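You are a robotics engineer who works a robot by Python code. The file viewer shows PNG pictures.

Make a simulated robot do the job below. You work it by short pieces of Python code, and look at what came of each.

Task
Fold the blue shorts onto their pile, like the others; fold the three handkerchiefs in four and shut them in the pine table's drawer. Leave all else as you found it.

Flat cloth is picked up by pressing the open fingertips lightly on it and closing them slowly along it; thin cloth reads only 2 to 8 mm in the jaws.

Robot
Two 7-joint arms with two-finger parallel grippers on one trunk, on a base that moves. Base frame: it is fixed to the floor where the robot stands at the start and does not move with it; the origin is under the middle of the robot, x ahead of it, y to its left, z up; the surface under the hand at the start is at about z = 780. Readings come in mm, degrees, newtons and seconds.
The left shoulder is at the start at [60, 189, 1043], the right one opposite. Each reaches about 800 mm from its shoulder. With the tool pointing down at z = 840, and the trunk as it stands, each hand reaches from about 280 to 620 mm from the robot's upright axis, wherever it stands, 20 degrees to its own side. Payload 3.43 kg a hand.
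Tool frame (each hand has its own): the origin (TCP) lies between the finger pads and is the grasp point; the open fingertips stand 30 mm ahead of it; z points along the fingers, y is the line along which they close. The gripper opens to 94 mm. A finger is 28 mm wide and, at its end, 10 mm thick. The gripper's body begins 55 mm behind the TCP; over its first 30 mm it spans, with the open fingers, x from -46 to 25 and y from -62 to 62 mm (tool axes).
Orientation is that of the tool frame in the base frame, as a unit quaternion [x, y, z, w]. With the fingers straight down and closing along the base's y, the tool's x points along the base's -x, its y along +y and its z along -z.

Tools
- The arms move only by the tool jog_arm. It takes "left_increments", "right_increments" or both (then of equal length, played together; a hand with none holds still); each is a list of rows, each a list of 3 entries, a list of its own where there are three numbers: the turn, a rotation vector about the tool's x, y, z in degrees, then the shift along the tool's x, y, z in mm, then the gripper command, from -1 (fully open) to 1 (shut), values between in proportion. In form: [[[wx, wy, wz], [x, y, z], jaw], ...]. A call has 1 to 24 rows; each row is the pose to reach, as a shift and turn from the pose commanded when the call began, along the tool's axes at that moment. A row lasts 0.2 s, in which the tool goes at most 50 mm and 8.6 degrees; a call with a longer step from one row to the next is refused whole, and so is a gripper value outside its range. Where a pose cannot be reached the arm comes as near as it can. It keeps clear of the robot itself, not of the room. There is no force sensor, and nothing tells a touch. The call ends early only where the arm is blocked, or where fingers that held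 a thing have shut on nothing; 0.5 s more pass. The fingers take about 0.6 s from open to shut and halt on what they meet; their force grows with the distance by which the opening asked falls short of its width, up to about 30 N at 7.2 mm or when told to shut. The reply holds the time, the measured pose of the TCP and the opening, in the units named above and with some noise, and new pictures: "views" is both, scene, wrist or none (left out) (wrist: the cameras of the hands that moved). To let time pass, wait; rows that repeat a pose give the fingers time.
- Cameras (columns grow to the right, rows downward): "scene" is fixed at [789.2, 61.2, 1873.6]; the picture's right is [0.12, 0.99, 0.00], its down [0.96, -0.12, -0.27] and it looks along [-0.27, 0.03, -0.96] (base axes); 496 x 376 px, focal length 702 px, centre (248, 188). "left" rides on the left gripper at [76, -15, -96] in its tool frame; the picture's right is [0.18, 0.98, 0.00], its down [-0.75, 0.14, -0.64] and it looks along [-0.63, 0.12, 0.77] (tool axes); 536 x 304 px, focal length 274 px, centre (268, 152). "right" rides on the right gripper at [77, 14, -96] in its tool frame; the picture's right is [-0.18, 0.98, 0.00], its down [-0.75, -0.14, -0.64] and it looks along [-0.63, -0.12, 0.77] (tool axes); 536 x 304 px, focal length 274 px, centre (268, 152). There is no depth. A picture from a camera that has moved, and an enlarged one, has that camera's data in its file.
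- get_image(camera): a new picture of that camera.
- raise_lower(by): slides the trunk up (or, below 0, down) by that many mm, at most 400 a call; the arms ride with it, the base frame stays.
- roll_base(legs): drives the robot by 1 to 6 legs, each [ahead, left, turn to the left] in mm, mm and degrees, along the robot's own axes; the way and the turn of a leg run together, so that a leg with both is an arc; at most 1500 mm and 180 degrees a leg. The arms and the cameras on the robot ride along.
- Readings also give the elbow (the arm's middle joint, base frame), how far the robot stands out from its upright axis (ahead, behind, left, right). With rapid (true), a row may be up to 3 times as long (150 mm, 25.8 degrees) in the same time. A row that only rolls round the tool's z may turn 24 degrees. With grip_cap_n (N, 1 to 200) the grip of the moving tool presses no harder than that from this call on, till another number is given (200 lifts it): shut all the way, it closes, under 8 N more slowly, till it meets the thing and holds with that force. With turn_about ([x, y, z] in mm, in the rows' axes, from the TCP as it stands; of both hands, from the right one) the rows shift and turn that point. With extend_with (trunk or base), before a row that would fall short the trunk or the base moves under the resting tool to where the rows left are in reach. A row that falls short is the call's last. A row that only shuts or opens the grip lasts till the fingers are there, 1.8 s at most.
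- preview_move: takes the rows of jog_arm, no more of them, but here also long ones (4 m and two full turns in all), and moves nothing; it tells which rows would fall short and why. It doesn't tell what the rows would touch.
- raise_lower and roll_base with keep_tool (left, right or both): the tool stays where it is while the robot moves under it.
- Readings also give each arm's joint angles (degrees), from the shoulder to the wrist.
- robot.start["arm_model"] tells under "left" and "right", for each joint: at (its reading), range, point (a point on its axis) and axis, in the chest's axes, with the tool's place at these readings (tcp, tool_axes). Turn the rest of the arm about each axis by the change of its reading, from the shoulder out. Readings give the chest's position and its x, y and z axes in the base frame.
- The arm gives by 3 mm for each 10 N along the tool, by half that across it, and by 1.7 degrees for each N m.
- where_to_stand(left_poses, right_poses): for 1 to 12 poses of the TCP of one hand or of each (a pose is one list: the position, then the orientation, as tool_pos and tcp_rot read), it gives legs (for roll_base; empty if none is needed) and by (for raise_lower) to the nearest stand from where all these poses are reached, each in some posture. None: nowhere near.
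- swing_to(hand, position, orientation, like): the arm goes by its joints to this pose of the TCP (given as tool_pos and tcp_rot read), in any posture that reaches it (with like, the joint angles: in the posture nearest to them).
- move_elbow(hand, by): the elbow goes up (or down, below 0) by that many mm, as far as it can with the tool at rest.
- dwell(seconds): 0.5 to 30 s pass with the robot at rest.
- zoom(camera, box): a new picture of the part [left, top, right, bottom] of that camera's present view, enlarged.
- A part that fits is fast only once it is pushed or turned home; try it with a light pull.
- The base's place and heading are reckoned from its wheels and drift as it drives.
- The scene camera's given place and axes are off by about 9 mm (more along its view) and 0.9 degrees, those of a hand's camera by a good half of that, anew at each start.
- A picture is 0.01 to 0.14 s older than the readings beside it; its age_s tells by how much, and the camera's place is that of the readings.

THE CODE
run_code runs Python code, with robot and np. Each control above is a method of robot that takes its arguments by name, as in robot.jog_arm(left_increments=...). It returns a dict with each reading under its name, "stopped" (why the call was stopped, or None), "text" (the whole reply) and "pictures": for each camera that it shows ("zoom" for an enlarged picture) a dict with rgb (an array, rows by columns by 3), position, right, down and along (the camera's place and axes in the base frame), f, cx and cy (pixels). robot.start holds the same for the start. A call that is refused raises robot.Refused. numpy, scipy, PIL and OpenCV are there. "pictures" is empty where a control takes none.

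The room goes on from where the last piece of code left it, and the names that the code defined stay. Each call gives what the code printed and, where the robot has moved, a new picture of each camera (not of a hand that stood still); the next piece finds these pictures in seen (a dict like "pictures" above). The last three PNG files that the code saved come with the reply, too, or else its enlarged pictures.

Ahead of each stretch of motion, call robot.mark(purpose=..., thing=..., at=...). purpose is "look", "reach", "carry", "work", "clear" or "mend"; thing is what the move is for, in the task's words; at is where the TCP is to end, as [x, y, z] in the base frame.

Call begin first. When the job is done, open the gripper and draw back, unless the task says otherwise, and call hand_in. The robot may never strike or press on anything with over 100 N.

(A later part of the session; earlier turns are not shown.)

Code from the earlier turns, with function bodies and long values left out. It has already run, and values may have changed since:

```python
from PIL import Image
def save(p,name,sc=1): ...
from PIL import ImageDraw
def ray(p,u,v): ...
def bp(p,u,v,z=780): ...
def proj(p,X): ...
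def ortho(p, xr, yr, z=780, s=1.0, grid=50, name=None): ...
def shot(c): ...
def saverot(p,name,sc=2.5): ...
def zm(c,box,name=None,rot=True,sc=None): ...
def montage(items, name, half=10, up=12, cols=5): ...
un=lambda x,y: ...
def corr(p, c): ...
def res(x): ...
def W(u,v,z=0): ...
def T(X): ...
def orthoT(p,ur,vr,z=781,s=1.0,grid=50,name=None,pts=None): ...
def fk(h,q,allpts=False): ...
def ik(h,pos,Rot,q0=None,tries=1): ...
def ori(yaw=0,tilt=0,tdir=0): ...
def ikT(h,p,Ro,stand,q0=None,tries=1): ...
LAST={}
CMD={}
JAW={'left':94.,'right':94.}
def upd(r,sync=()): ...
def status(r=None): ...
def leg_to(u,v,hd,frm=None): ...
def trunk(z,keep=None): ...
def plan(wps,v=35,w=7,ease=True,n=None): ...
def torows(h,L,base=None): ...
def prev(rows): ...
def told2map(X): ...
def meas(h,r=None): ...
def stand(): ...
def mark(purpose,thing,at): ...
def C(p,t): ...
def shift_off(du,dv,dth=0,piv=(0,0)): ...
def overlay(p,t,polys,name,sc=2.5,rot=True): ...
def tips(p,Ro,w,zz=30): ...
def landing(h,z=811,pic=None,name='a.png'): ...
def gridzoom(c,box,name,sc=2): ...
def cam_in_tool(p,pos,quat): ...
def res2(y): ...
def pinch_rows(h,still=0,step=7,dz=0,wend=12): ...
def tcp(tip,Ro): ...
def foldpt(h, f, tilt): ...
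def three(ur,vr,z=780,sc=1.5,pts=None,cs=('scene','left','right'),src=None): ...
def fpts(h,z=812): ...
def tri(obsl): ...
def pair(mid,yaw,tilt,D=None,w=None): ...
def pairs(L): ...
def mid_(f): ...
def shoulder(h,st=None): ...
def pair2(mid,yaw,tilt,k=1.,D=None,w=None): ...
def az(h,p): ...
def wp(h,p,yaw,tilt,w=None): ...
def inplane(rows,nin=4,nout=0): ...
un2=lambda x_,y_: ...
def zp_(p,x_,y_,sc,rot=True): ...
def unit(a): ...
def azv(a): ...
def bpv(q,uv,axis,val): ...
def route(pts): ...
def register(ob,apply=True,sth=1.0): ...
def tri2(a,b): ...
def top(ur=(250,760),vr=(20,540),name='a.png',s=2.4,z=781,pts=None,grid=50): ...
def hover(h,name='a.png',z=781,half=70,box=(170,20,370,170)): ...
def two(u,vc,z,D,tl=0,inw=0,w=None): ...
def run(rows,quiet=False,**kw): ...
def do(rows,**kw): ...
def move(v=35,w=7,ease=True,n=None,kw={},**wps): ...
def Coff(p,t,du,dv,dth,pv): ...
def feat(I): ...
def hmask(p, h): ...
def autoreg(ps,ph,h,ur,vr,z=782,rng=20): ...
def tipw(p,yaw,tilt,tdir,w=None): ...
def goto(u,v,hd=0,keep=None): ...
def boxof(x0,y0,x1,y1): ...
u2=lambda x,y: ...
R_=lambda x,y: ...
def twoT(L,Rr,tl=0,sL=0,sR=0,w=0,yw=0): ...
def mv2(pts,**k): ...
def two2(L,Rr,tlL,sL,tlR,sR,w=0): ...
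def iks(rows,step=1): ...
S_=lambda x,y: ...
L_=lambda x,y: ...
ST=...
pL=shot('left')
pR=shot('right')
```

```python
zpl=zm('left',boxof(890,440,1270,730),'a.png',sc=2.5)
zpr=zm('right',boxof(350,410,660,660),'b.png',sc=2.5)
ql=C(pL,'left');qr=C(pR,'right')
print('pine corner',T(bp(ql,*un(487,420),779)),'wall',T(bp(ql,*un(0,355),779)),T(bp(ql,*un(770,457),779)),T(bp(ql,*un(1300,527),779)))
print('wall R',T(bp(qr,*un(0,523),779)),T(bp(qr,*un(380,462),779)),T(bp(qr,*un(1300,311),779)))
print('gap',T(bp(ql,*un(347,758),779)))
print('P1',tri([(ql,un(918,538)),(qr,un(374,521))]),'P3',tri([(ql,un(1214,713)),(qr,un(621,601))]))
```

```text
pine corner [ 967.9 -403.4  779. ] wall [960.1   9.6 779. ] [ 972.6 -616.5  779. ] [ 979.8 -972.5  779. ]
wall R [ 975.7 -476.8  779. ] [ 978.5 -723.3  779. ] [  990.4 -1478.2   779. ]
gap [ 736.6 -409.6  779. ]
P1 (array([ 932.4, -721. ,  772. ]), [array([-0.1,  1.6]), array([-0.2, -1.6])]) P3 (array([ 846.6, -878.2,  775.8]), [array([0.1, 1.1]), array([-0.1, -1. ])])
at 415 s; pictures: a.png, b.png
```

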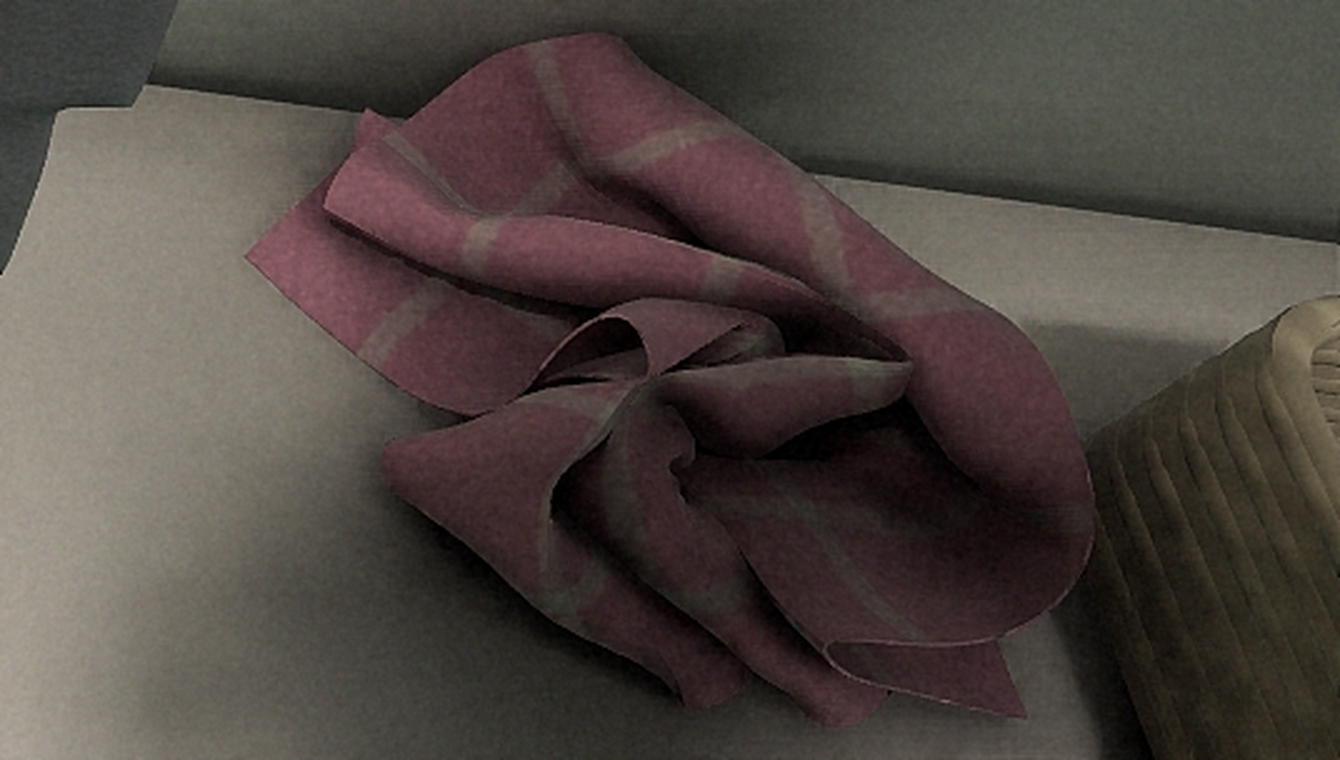

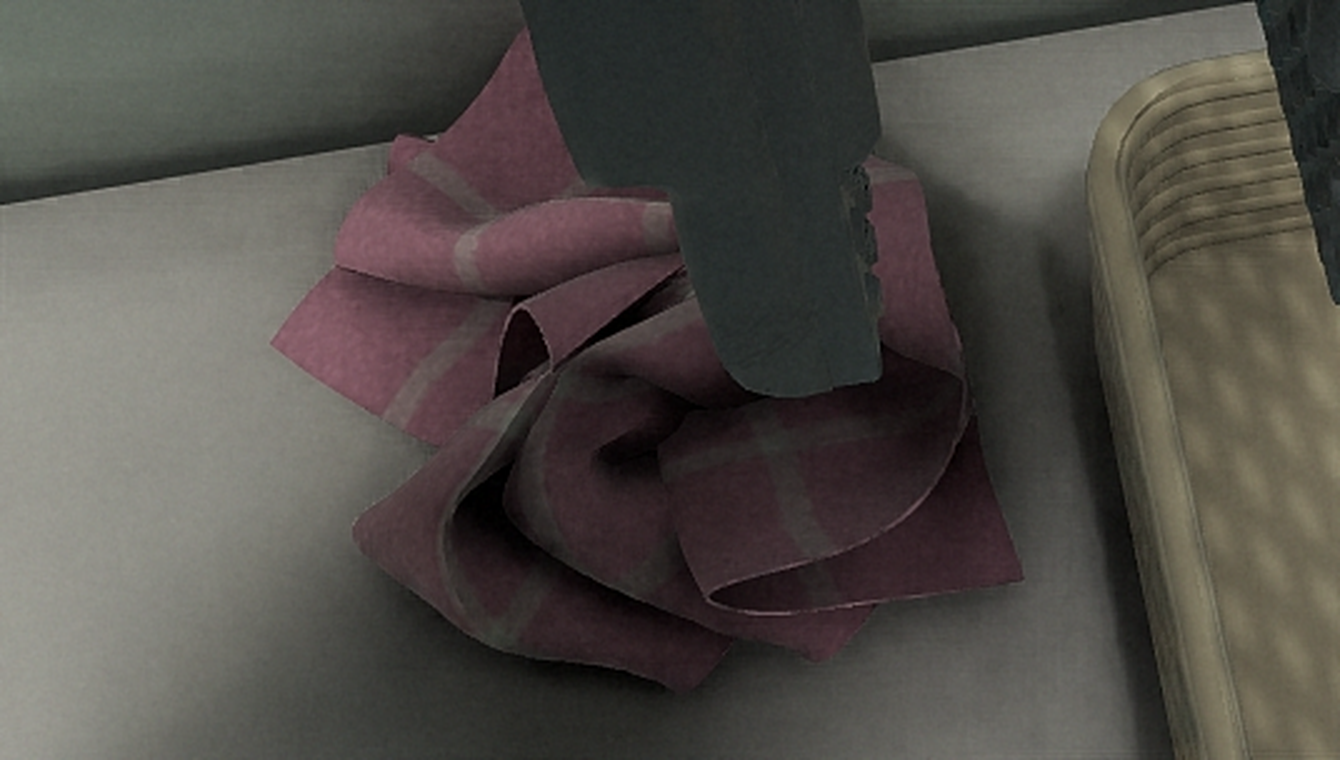

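```python
if not globals().get('reg_pink'):
    shift_off(-16,-3.5,-1.1,(930,-720));reg_pink=True
status()
ql=C(zpl,'left');qr=C(zpr,'right')
L_=lambda x,y:(ql,zp_(zpl,x,y,2.5));R_=lambda x,y:(qr,zp_(zpr,x,y,2.5))
for nm,a,b in [('P1',(246,257),(270,344)),('near edge line',(368,362),(393,422)),('P2',(324,208),(335,265)),('P2 line',(392,138),(418,158)),('P2 x',(482,225),(470,240)),('far pt',(365,108),(398,133)),('loop',(615,318),(520,305)),('lobe near',(382,462),(353,525)),('P3',(1025,716),(1024,580)),('P3 fold',(826,650),(707,600))]:
    print(nm,tri([L_(*a),R_(*b)])[0],'| flat L',T(bp(ql,*zp_(zpl,*a,2.5),782))[:2],'R',T(bp(qr,*zp_(zpr,*b,2.5),782))[:2])
print('wall',T(bp(ql,*zp_(zpl,250,97,2.5),779)),T(bp(qr,*zp_(zpr,200,172,2.5),779)))
I1=orthoT(ql,(830,975),(-830,-690),z=782,s=4.6,grid=10);I2=orthoT(qr,(830,975),(-830,-690),z=782,s=4.6,grid=10)
I=Image.new('RGB',(1290,667));I.paste(I1,(0,0));I.paste(I2,(645,0));I.point(lambda x:min(255,int(x*1.5))).save('a.png')
```

```text
t 414.9 stand [ 379.3 -717.    -1.2 1279.4]
left [ 745.7 -586.6 1094.7] err [-0. -0.  0.] rot err 0.0 w 31.1 q [ -9.3  11.8  29.1 114.7  -0.3  24.3   9.2]
right [ 743.3 -888.2 1094.4] err [ 0. -0.  0.] rot err 0.0 w 30.3 q [ -4.8   3.9  42.4 105.8   0.6  27.6   4.7]
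P1 [ 915.2 -724.4  772.7] | flat L [ 907.4 -721.1] R [ 911.9 -727.4]
near edge line [ 890.4 -751.8  772.9] | flat L [ 883.4 -748. ] R [ 887.7 -754.3]
P2 [ 925.5 -741.5  784.3] | flat L [ 924.9 -741.9] R [ 929.1 -740.4]
P2 line [ 947.7 -760.   787.8] | flat L [ 949.2 -761.9] R [ 954.2 -758. ]
P2 x [ 917.9 -774.3  797.6] | flat L [ 926.3 -781.2] R [ 929.5 -770. ]
far pt [ 957.  -754.8  786.1] | flat L [ 957.7 -756. ] R [ 962.2 -753.2]
loop [ 885.6 -790.1  819.3] | flat L [ 905.  -809.4] R [ 910.5 -781. ]
lobe near [ 861.2 -748.   784.1] | flat L [ 858.5 -748.2] R [ 866.  -746.9]
P3 [ 827.2 -880.4  776.5] | flat L [ 823.5 -876.2] R [ 826.7 -880.4]
P3 fold [ 821.6 -821.6  810.2] | flat L [ 830.9 -838.2] R [ 835.5 -817.3]
wall [ 958.5 -726.8  779. ] [ 962.7 -707.4  779. ]
at 415 s; pictures: a.png
```

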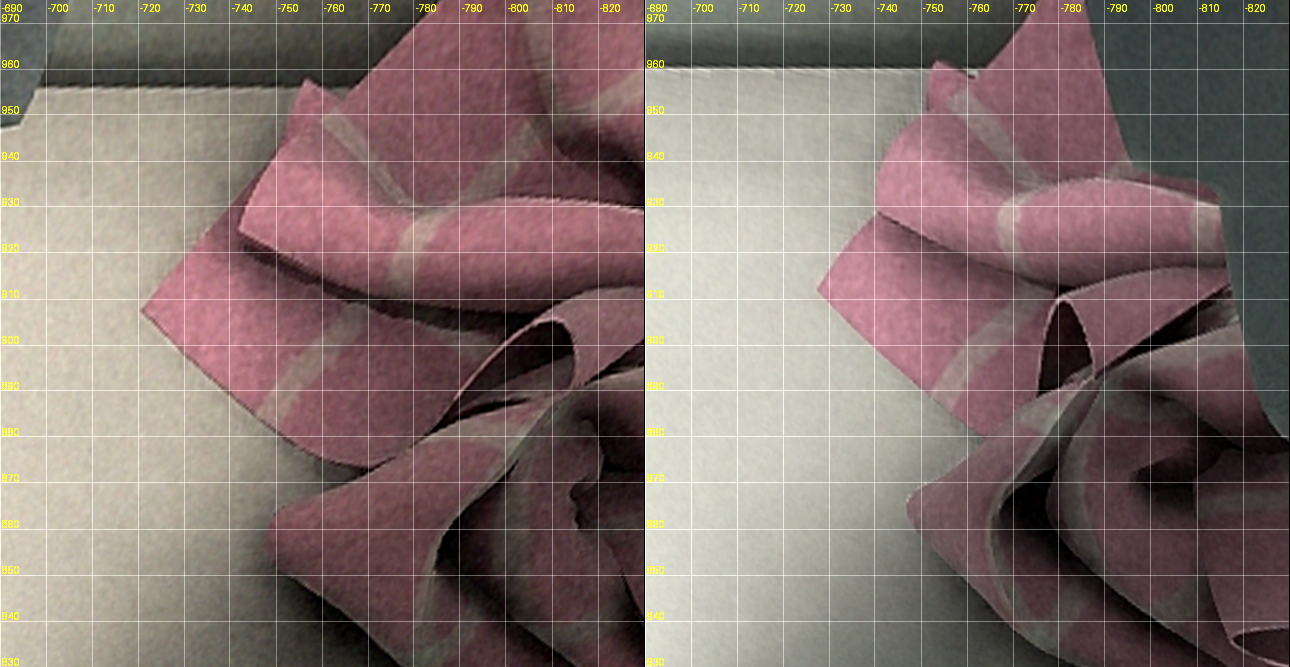

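```python
oP=ori(-30,2,0);gP=np.array([894.5,-742,808.3])
print([np.round(x,1) for x in ikT('left',gP,oP,stand(),q0=LAST['left_joint angles'])])
mark('reach','pink handkerchief',gP)
move(v=[40,25],w=7,left=[((850,-690,930),ori(-22,2,0),30),((892,-742,856),oP,29)])
zz=hover('left')
pR=shot('right');saverot(pR,'b.png',2)
```

```text
[array([-24.4,  91.8,   6.9,  47. ,  -1.5,  32.5,  -3.2]), np.float64(0.0)]
12 rows: every row is in reach
t 417.7 stand [ 379.1 -717.1   -1.2 1279.6]
left [ 893.  -743.2  855.5] err [ 1.  -1.2 -0.5] rot err 0.4 w 31.1 q [-24.4  77.6  16.4  52.4  -1.6  32.1  -2.9]
right [ 745.  -889.1 1093.7] err [ 1.7 -0.9 -0.7] rot err 0.0 w 30.3 q [ -4.8   3.9  42.4 105.8   0.6  27.6   4.7]
at 418 s; pictures: scene, left, a.png, b.png
```

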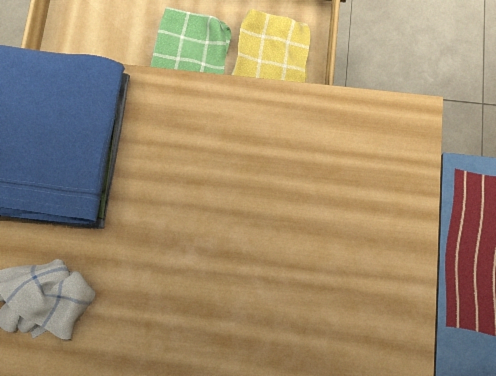

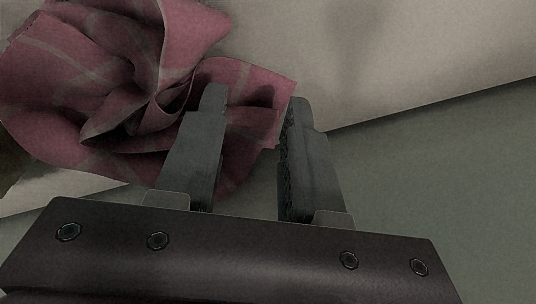

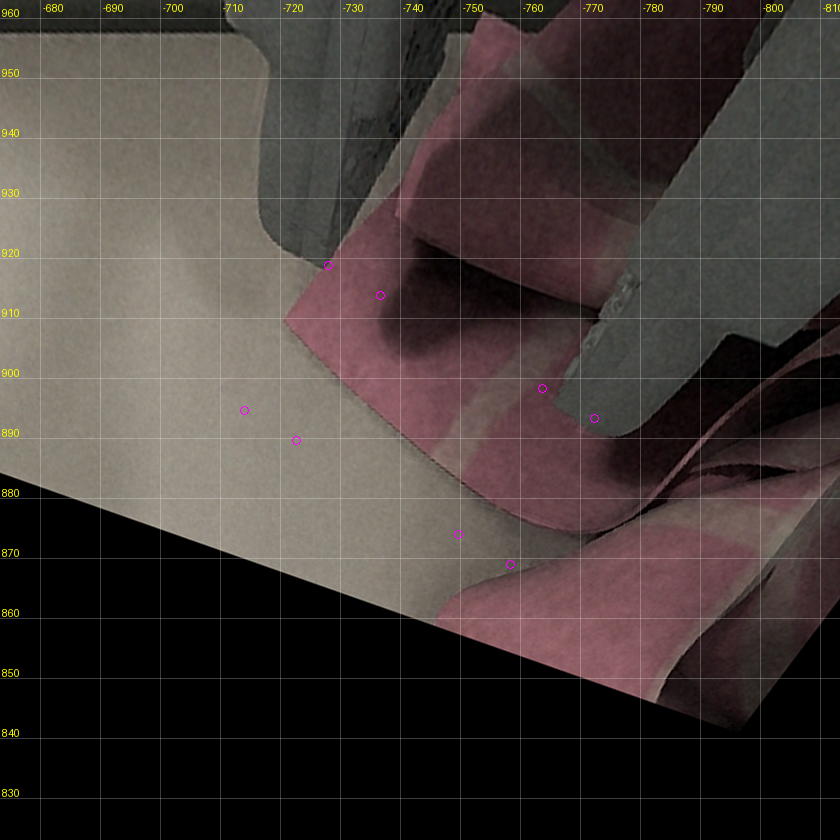

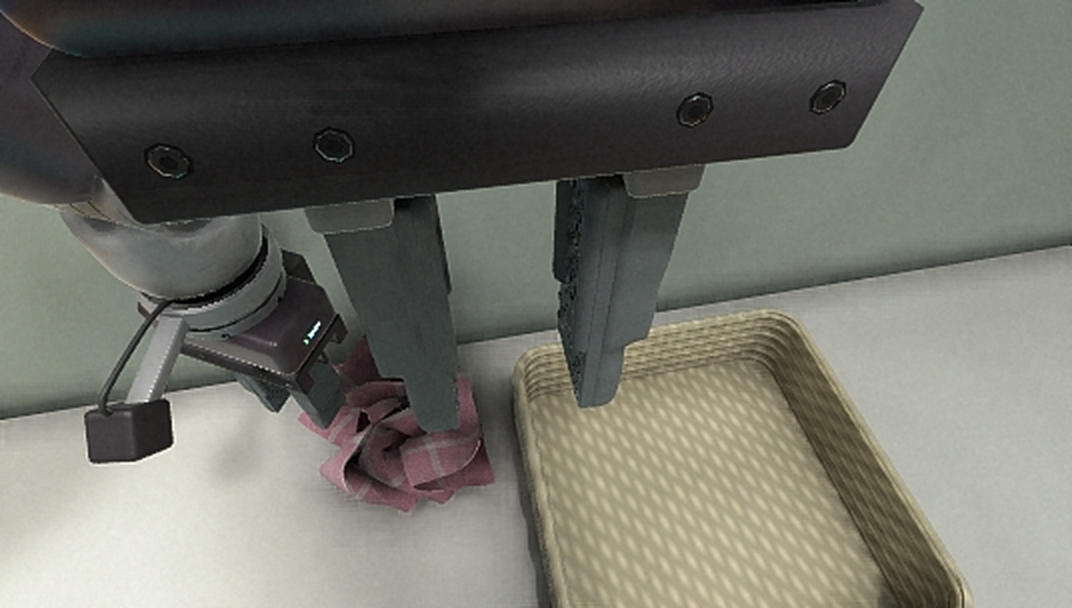

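```python
move(v=15,left=[((895,-742,808.5),oP,29)])
run({'left':pinch_rows('left',still=0)})
zz=zm('left',(170,20,370,170),'a.png',sc=2)
```

```text
5 rows: every row is in reach
t 419.3 stand [ 379.1 -717.1   -1.2 1279.4]
left [ 896.  -743.6  810.2] err [ 1.  -1.6  1.7] rot err 0.3 w 28.5 q [-24.2  89.1  12.6  42.9  -1.3  33.8  -3.5]
right [ 744.5 -889.5 1093.9] err [ 1.1 -1.3 -0.5] rot err 0.0 w 30.3 q [ -4.8   4.   42.4 105.7   0.6  27.6   4.7]
t 421.1 stand [ 379.2 -717.1   -1.2 1279.3]
left [ 896.4 -743.9  810. ] err [ 1.4 -1.9  1.5] rot err 0.4 w 0.0 q [-24.1  89.1  12.6  42.9  -0.7  33.7  -4. ]
right [ 744.8 -889.4 1094. ] err [ 1.5 -1.2 -0.4] rot err 0.0 w 30.3 q [ -4.8   4.   42.4 105.7   0.6  27.6   4.7]
at 421 s; pictures: scene, left, a.png
```

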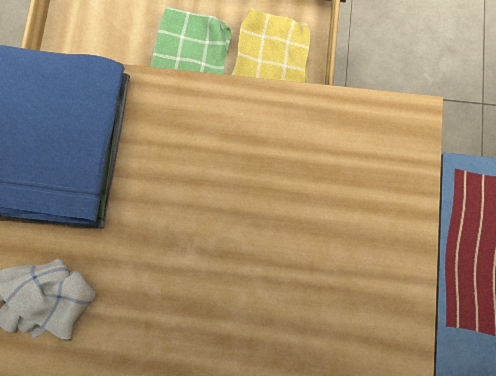

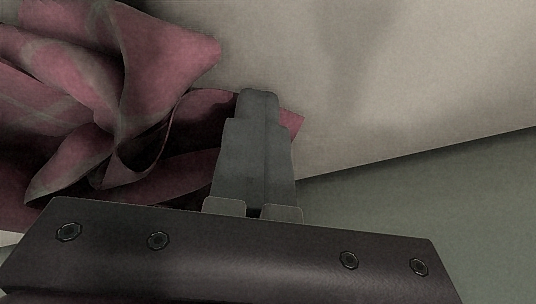

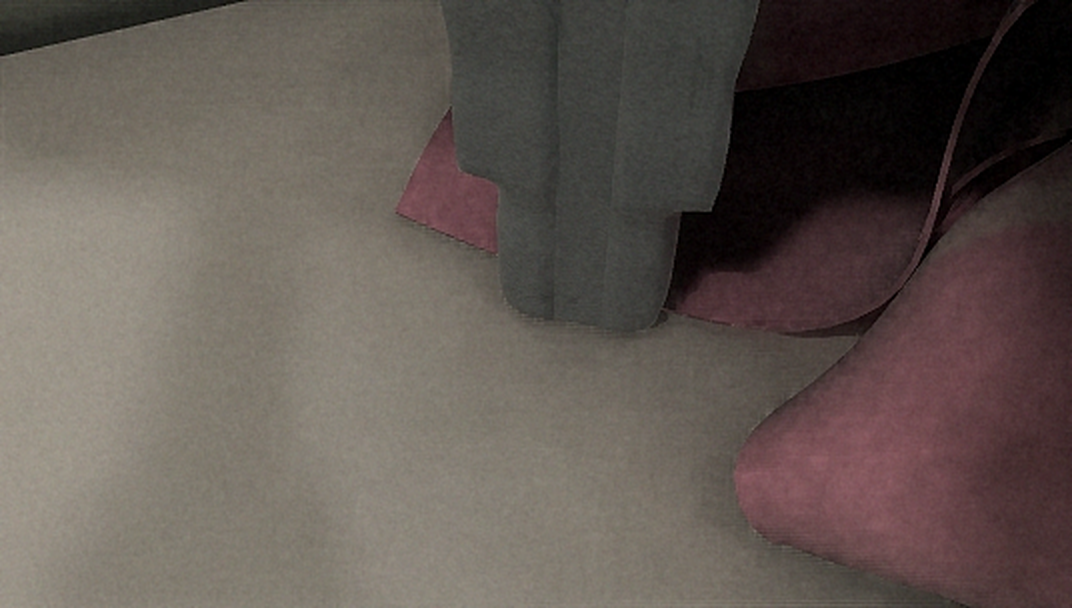

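```python
oP=ori(-30,-1.0,-30)
mark('mend','pink handkerchief',(898,-742,808))
move(v=8,left=[((895,-742,817),None,0),((897.5,-742,817),oP,29),((898,-742,808),oP,29)])
zz=robot.zoom(camera='left',box=[170,20,370,170])['pictures']['zoom']
orthoT(C(zz,'left'),(850,950),(-800,-700),z=781,s=7,name='a.png',grid=10,pts=fpts('left',811))
print(meas('left')[1][:,2])
```

```text
5 rows: every row is in reach
t 422.5 stand [ 379.1 -717.1   -1.2 1279.5]
left [ 899.7 -742.7  809.8] err [ 1.7 -0.7  1.8] rot err 0.2 w 29.2 q [-23.8  93.4   8.9  38.4  -0.3  40.2  -4.6]
right [ 744.2 -888.7 1094.4] err [ 0.9 -0.5  0. ] rot err 0.0 w 30.3 q [ -4.8   3.9  42.4 105.8   0.6  27.6   4.7]
[-0.  0. -1.]
at 422 s; pictures: scene, left, a.png
```

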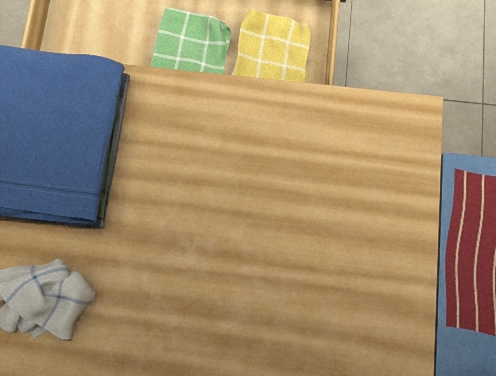

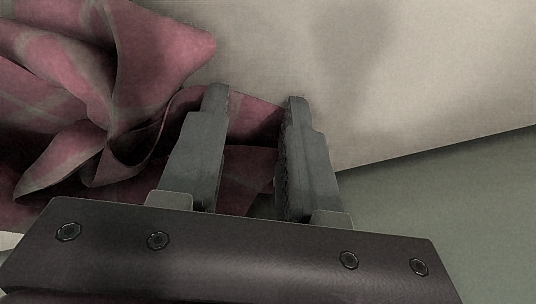

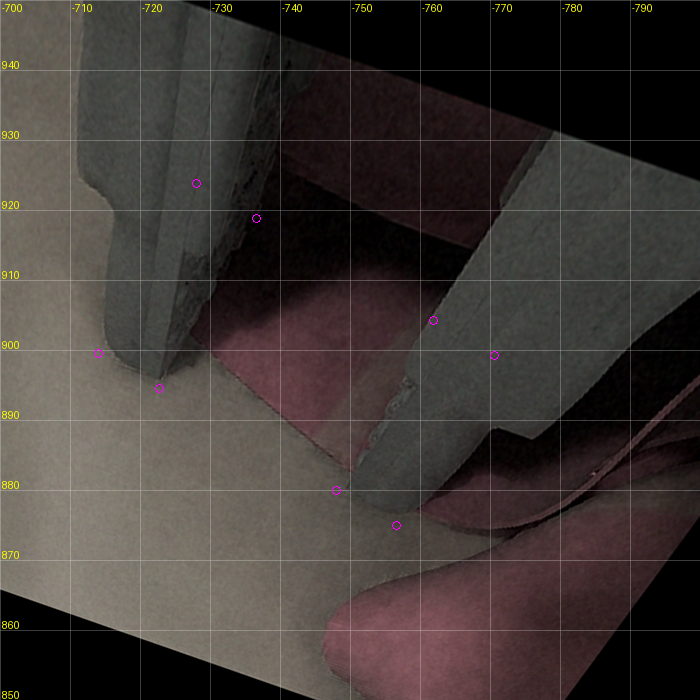

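```python
run({'left':pinch_rows('left',still=0,step=5,dz=-0.8)})
zz=zm('left',(170,20,370,170),'a.png',sc=2)
```

```text
!! stopped in row 5 (left hand): the arm was blocked; the commanded pose is now the measured one t: 424.4
left_tool_pos: [754.9, -885.8, 809.9]
left_tcp_rot: [0.338, 0.941, 0.004, -0.009]
left_grip_width: 0.0
left_joint angles: [-23.6, 93.6, 8.6, 38.2, -0.3, 40.7, -4.7]
left_elbow: [592.0, -774.9, 1202.1]
right_tool_pos: [576.9, -1004.5, 1093.7]
right_tcp_rot: [0.098, 0.995, 0.002, 0.002]
right_grip_width: 30.3
right_joint angles: [-4.8, 3.9, 42.4, 105.8, 0.6, 27.6, 4.7]
right_elbow: [416.9, 
t 424.4 stand [ 379.2 -717.1   -1.2 1279.2]
left [ 901.2 -742.5  809.9] err [ 3.2 -0.5  2.7] rot err 0.2 w 0.0 q [-23.6  93.6   8.6  38.2  -0.3  40.7  -4.7]
right [ 745.5 -889.3 1093.7] err [ 2.2 -1.  -0.7] rot err 0.0 w 30.3 q [ -4.8   3.9  42.4 105.8   0.6  27.6   4.7]
Traceback (most recent call last):
  File "code150", line 1, in <module>
    run({'left':pinch_rows('left',still=0,step=5,dz=-0.8)})
    ~~~^^^^^^^^^^^^^^^^^^^^^^^^^^^^^^^^^^^^^^^^^^^^^^^^^^^^
  File "code87", line 13, in run
    raise Exception('move ended short')
Exception: move ended short
at 424 s; pictures: scene, left
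```

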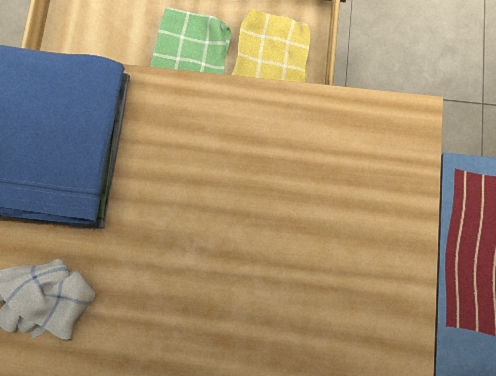

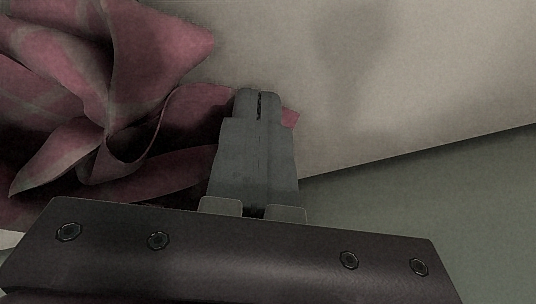

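```python
zz=zm('left',(200,60,320,150),'a.png',sc=2.2)
Image.open('a.png').point(lambda x:min(255,int(255*(x/255)**0.6*1.15))).save('a.png')
zz2=robot.zoom(camera='left',box=[170,20,370,170])['pictures']['zoom']
orthoT(C(zz2,'left'),(850,950),(-800,-700),z=781,s=7,name='b.png',grid=10,pts=fpts('left',811))
zr=zm('right',(320,50,420,125),'c.png',sc=2.2)
print(CMD['left'][0],JAW)
```

```text
[ 901.2 -742.5  809.9] {'left': 0, 'right': np.float64(32.0)}
at 424 s; pictures: a.png, b.png, c.png
```

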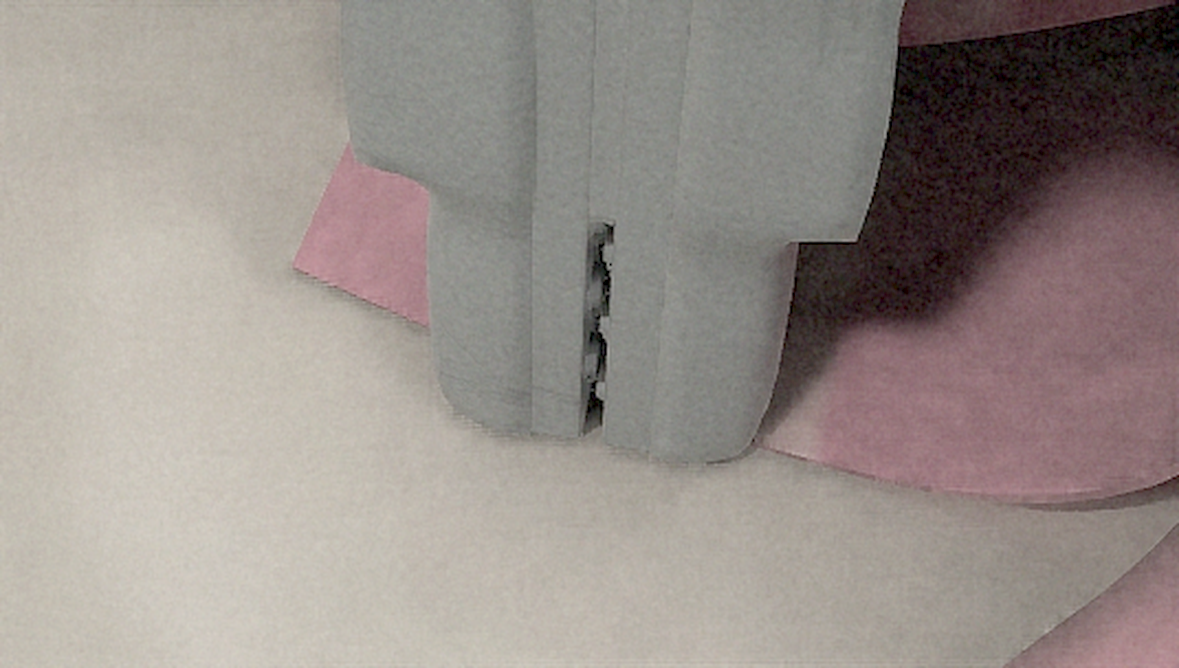

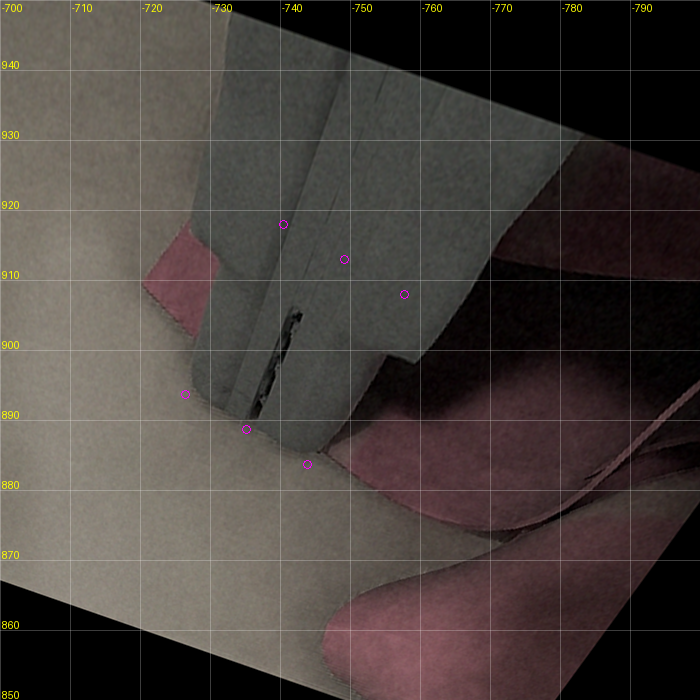

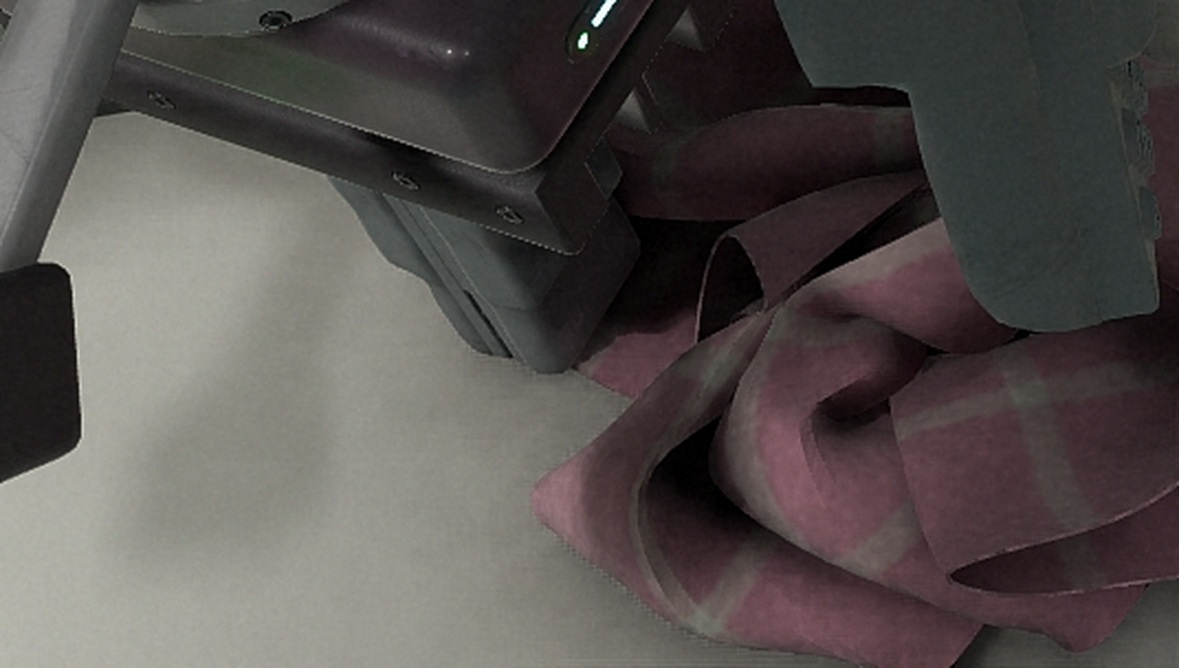

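```python
oQ=ori(-102,20,-12);T0=np.array([915,-754.5,790.5])
mark('mend','pink handkerchief, raised corner',tcp(T0,oQ))
wps=[((899,-742,822),None,8),tipw((897,-744,828),-62,10,-15,26),(tcp(T0-22*oQ[:,2],oQ),oQ,30)]
rows=plan({'left':wps},14,7);iks(rows,3)
# wall clearance of the gripper body along the way
bx=np.array([[x,y,z] for x,ys in[(-46,(-18,18)),(-27,(-54,54)),(27,(-54,54))] for y in ys for z in(-55,-100)])
print([round((a[0]+bx@a[1].T)[:,0].max()) for a in rows['left']],round((tcp(T0,oQ)+bx@oQ.T)[:,0].max()))
```

```text
left [-24.  93.   9.  39.  -0.  41.  -5.] 0.0
left [-25.  79.  17.  52.  -4.  28. -16.] 0.0
left [-25.  72.  22.  59.  -8.  17. -30.] 0.0
left [-26.  69.  27.  59. -24.  11. -32.] 0.0
left [-27.  68.  36.  51. -41.   8. -32.] 0.0
left [-27.  68.  38.  49. -43.   8. -32.] 0.0
[952, 950, 949, 947, 946, 944, 942, 940, 937, 934, 931, 932, 934, 934] 942
at 424 s; pictures: none, as the robot has not moved
```

```python
do(rows)
zq=zm('left',(170,20,370,170),'a.png',sc=2.4)
Image.open('a.png').point(lambda x:min(255,int(255*(x/255)**0.7*1.1))).save('a.png')
q=C(zq,'left');I=Image.open('a.png');d=ImageDraw.Draw(I)
pT=tcp(T0,oQ)+(meas('left')[0]-CMD['left'][0])
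for t in tips(pT,oQ,30):
    uv=[proj(q,W(*a))[0] for a in t];d.line([((536-a[0])*2.4,(304-a[1])*2.4) for a in uv],fill=(255,255,0),width=2)
I.save('b.png')
```

```text
14 rows: every row is in reach
t 427.5 stand [ 379.1 -717.1   -1.2 1279.3]
left [ 897.7 -750.6  839.3] err [ 0.1  0.2 -0.1] rot err 0.4 w 30.0 q [-26.7  67.5  38.   50.  -45.    7.2 -30.4]
right [ 745.2 -889.2 1093.7] err [ 1.9 -1.  -0.7] rot err 0.0 w 30.3 q [ -4.8   3.9  42.4 105.8   0.6  27.6   4.7]
at 428 s; pictures: scene, left, a.png, b.png
```

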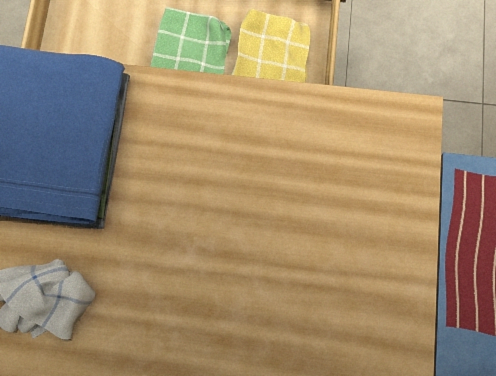

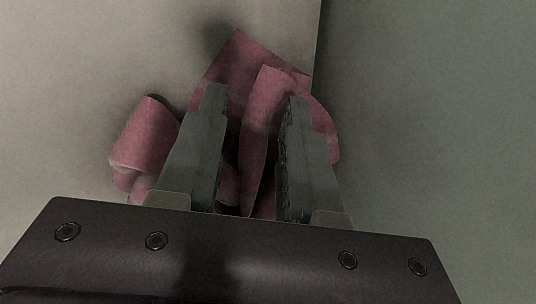

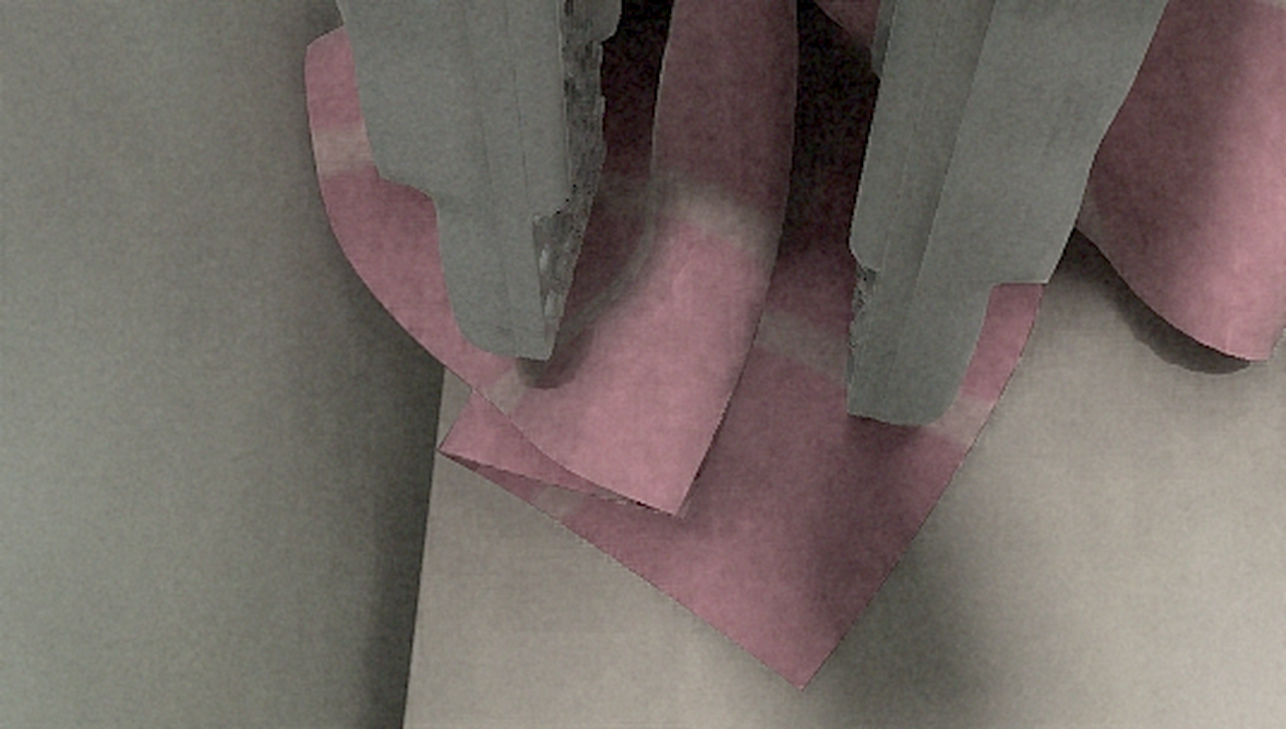

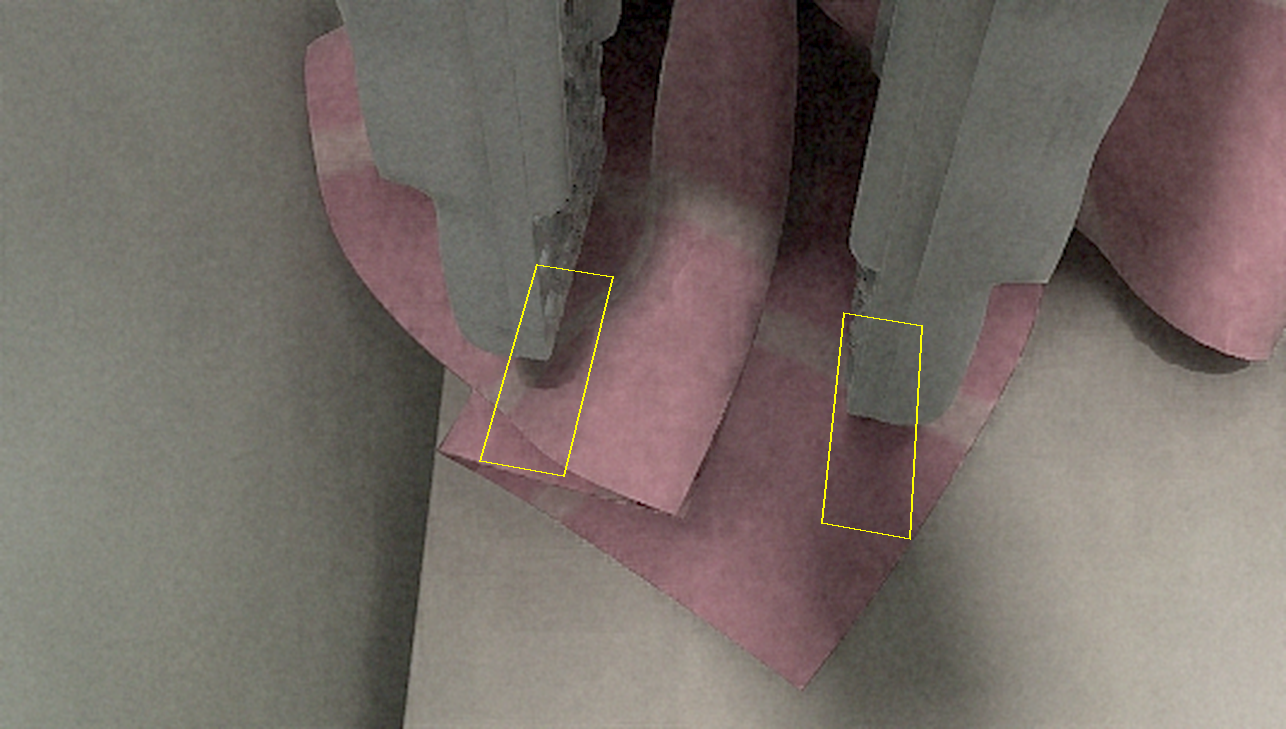

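```python
T1=T0+np.array([1.5,0,0.])
move(v=12,left=[(tcp(T1,oQ),oQ,30)])
L=[(tcp(T1+[0,0,-(30-w)/30*4.5],oQ),oQ,w) for w in(22,13,0,0)]
run({'left':L})
zq=zm('left',(170,20,370,170),'a.png',sc=2.2)
Image.open('a.png').point(lambda x:min(255,int(255*(x/255)**0.7*1.1))).save('a.png')
```

```text
4 rows: every row is in reach
t 428.8 stand [ 379.1 -717.1   -1.2 1279.3]
left [ 906.6 -752.5  818.3] err [ 0.1 -0.1 -0.4] rot err 0.3 w 30.0 q [-26.3  75.7  30.   49.4 -41.9   7.5 -33.7]
right [ 745.2 -889.1 1093.7] err [ 1.9 -0.9 -0.7] rot err 0.0 w 30.3 q [ -4.8   3.9  42.4 105.8   0.6  27.6   4.7]
t 429.9 stand [ 379.1 -717.1   -1.2 1279.3]
left [ 906.6 -751.9  813.9] err [ 0.1  0.5 -0.3] rot err 0.2 w 0.0 q [-26.4  76.4  30.5  48.  -42.6   7.7 -33.1]
right [ 745.2 -889.1 1093.7] err [ 1.9 -0.9 -0.7] rot err 0.0 w 30.3 q [ -4.8   3.9  42.4 105.8   0.6  27.6   4.7]
at 430 s; pictures: scene, left, a.png
```

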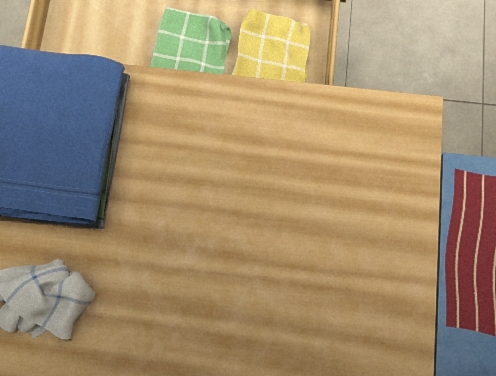

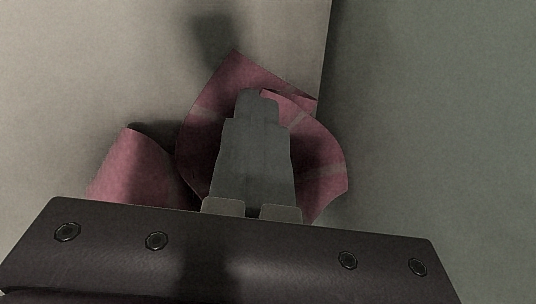

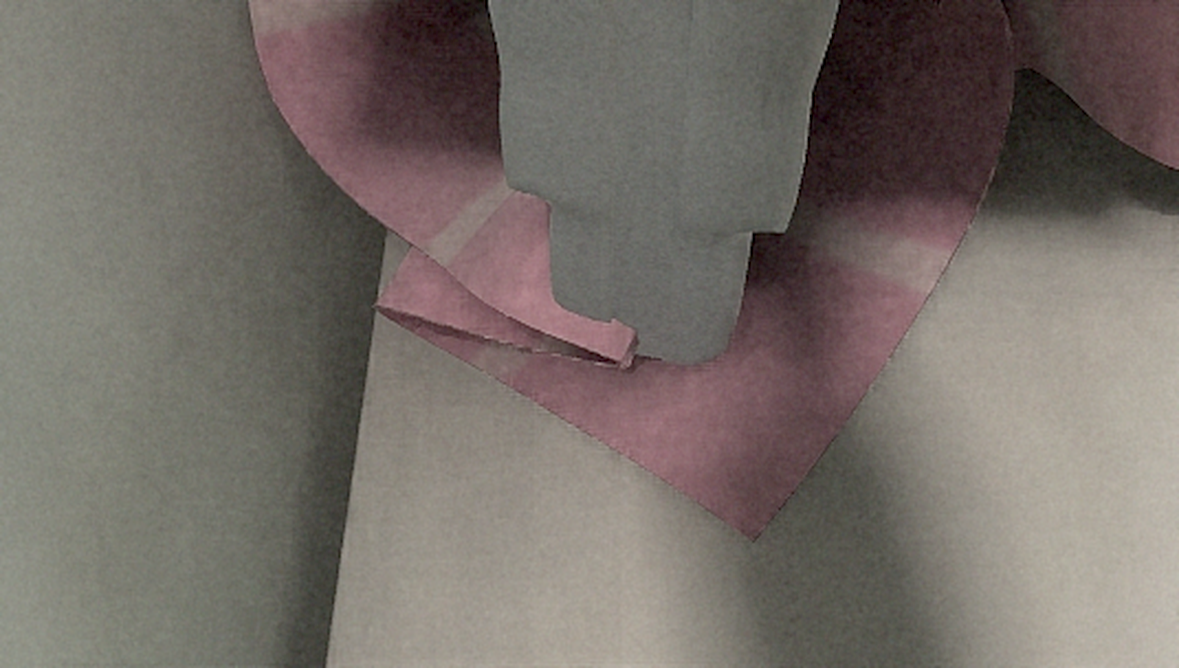

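```python
zpr2=zm('right',boxof(350,410,660,660),'b.png',sc=2.5)
Image.open('b.png').point(lambda x:min(255,int(255*(x/255)**0.7*1.1))).save('b.png')
q1=C(zq,'left')
for nm,uv,z in [('P1',(755,541),781),('wall fold',(374,306),793),('P2',(630,365),793),('line3',(440,256),796)]:
    print(nm,T(bp(q1,*zp_(zq,*uv,2.2),z)))
for nm,uv,z in [('P1',(802,689),781),('wall fold',(438,451),793),('P2',(682,516),793),('line3',(497,405),796)]:
    print('before',nm,T(bp(q,*zp_(zq,*uv,2.4),z)))
z3=zm('left',(225,70,305,125),'a.png',sc=2.2)
Image.open('a.png').point(lambda x:min(255,int(255*(x/255)**0.7*1.1))).save('a.png')
print(LAST.get('text','')[:900])
```

```text
P1 [ 909.5 -721.2  781. ]
wall fold [ 950.4 -752.   793. ]
P2 [ 918.4 -736.7  793. ]
line3 [ 940.6 -754.8  796. ]
before P1 [ 909.3 -721.5  781. ]
before wall fold [ 950.1 -752.   793. ]
before P2 [ 918.4 -737.4  793. ]
before line3 [ 941.  -754.8  796. ]
t: 429.9
left_tool_pos: [758.6, -895.9, 813.9]
left_tcp_rot: [0.815, 0.552, 0.097, 0.144]
left_grip_width: 0.0
left_joint angles: [-26.4, 76.4, 30.5, 48.0, -42.6, 7.7, -33.1]
left_elbow: [576.1, -779.9, 1238.1]
right_tool_pos: [576.6, -1004.3, 1093.7]
right_tcp_rot: [0.098, 0.995, 0.002, 0.002]
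right_grip_width: 30.3
right_joint angles: [-4.8, 3.9, 42.4, 105.8, 0.6, 27.6, 4.7]
right_elbow: [416.9, -987.9, 1523.1]
left joints allow a turn about the tool's z of: [190.0, -230.0]
trunk travel left (down, up): [-852.0, 138.0]
robot x, y, heading: [244.3, -773.6, -10.8]
stands out: [560.0, 250.0, 280.0, 260.0]
chest position: [247.0, -776.3, 1279.3]
chest axes: [[0.982, -0.189, -0.0017], [0.189, 0.982, 0.0006], [0.0016, -0.0009, 1.0]]
at 430 s; pictures: b.png, a.png
```

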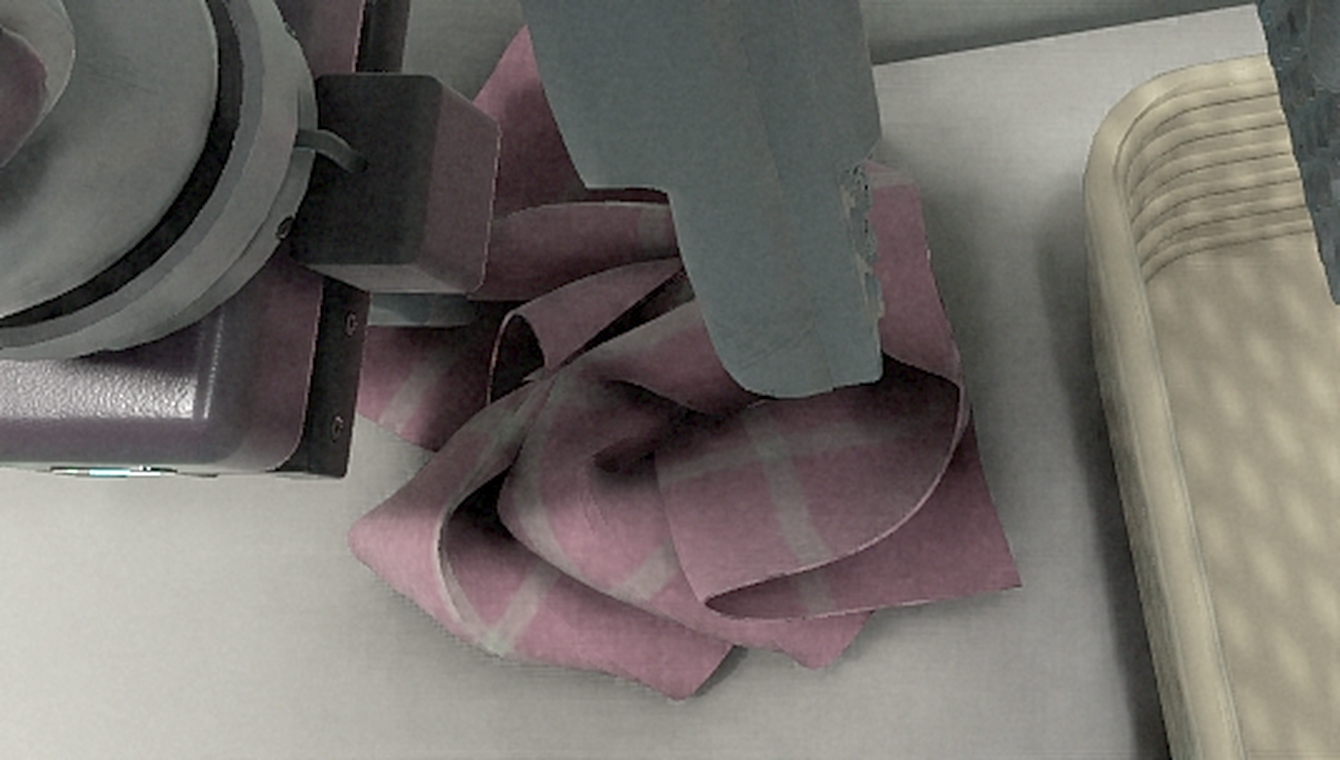

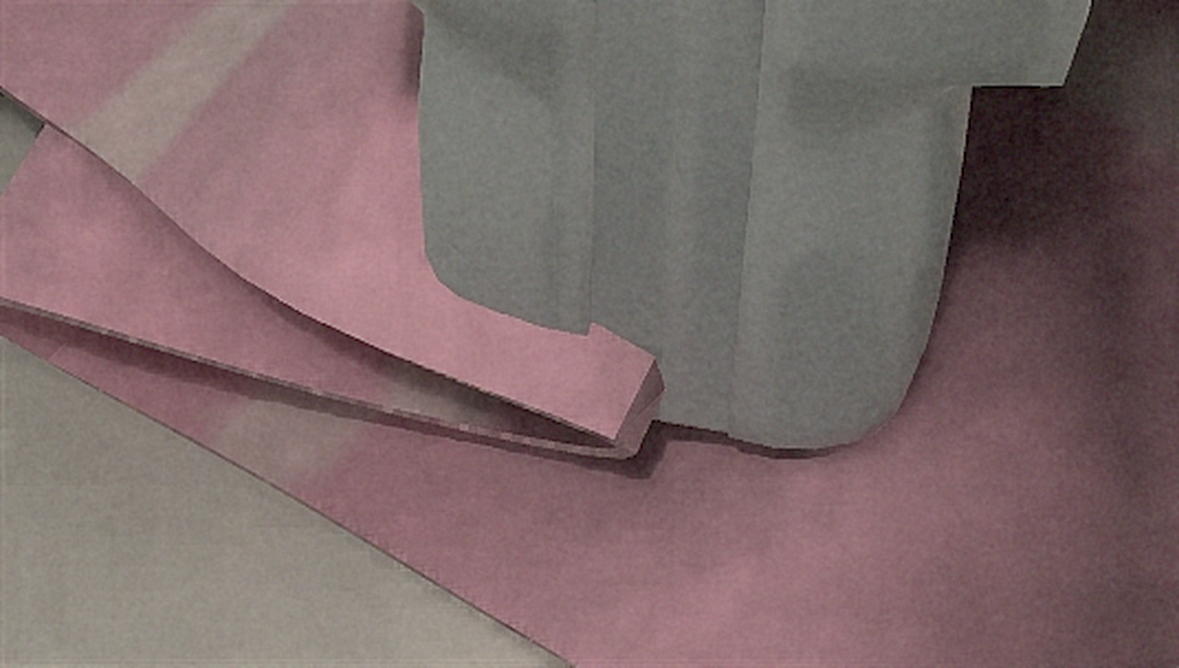

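```python
p=CMD['left'][0]
move(v=15,left=[(p+[-10,-5,55],oQ,0)])
zq2=zm('left',(150,0,390,170),'a.png',sc=2.2)
Image.open('a.png').point(lambda x:min(255,int(255*(x/255)**0.7*1.1))).save('a.png')
zpr2=zm('right',boxof(350,410,660,660),'b.png',sc=2.2)
Image.open('b.png').point(lambda x:min(255,int(255*(x/255)**0.7*1.1))).save('b.png')
```

```text
6 rows: every row is in reach
t 431.6 stand [ 379.1 -717.1   -1.2 1279.3]
left [ 897.  -757.   869.3] err [0.5 0.3 0.1] rot err 0.2 w 0.0 q [-27.5  61.6  38.5  54.7 -44.3   8.  -30.3]
right [ 745.3 -889.1 1093.7] err [ 2.  -0.9 -0.7] rot err 0.0 w 30.3 q [ -4.8   3.9  42.4 105.7   0.6  27.6   4.7]
at 432 s; pictures: scene, left, a.png, b.png
```

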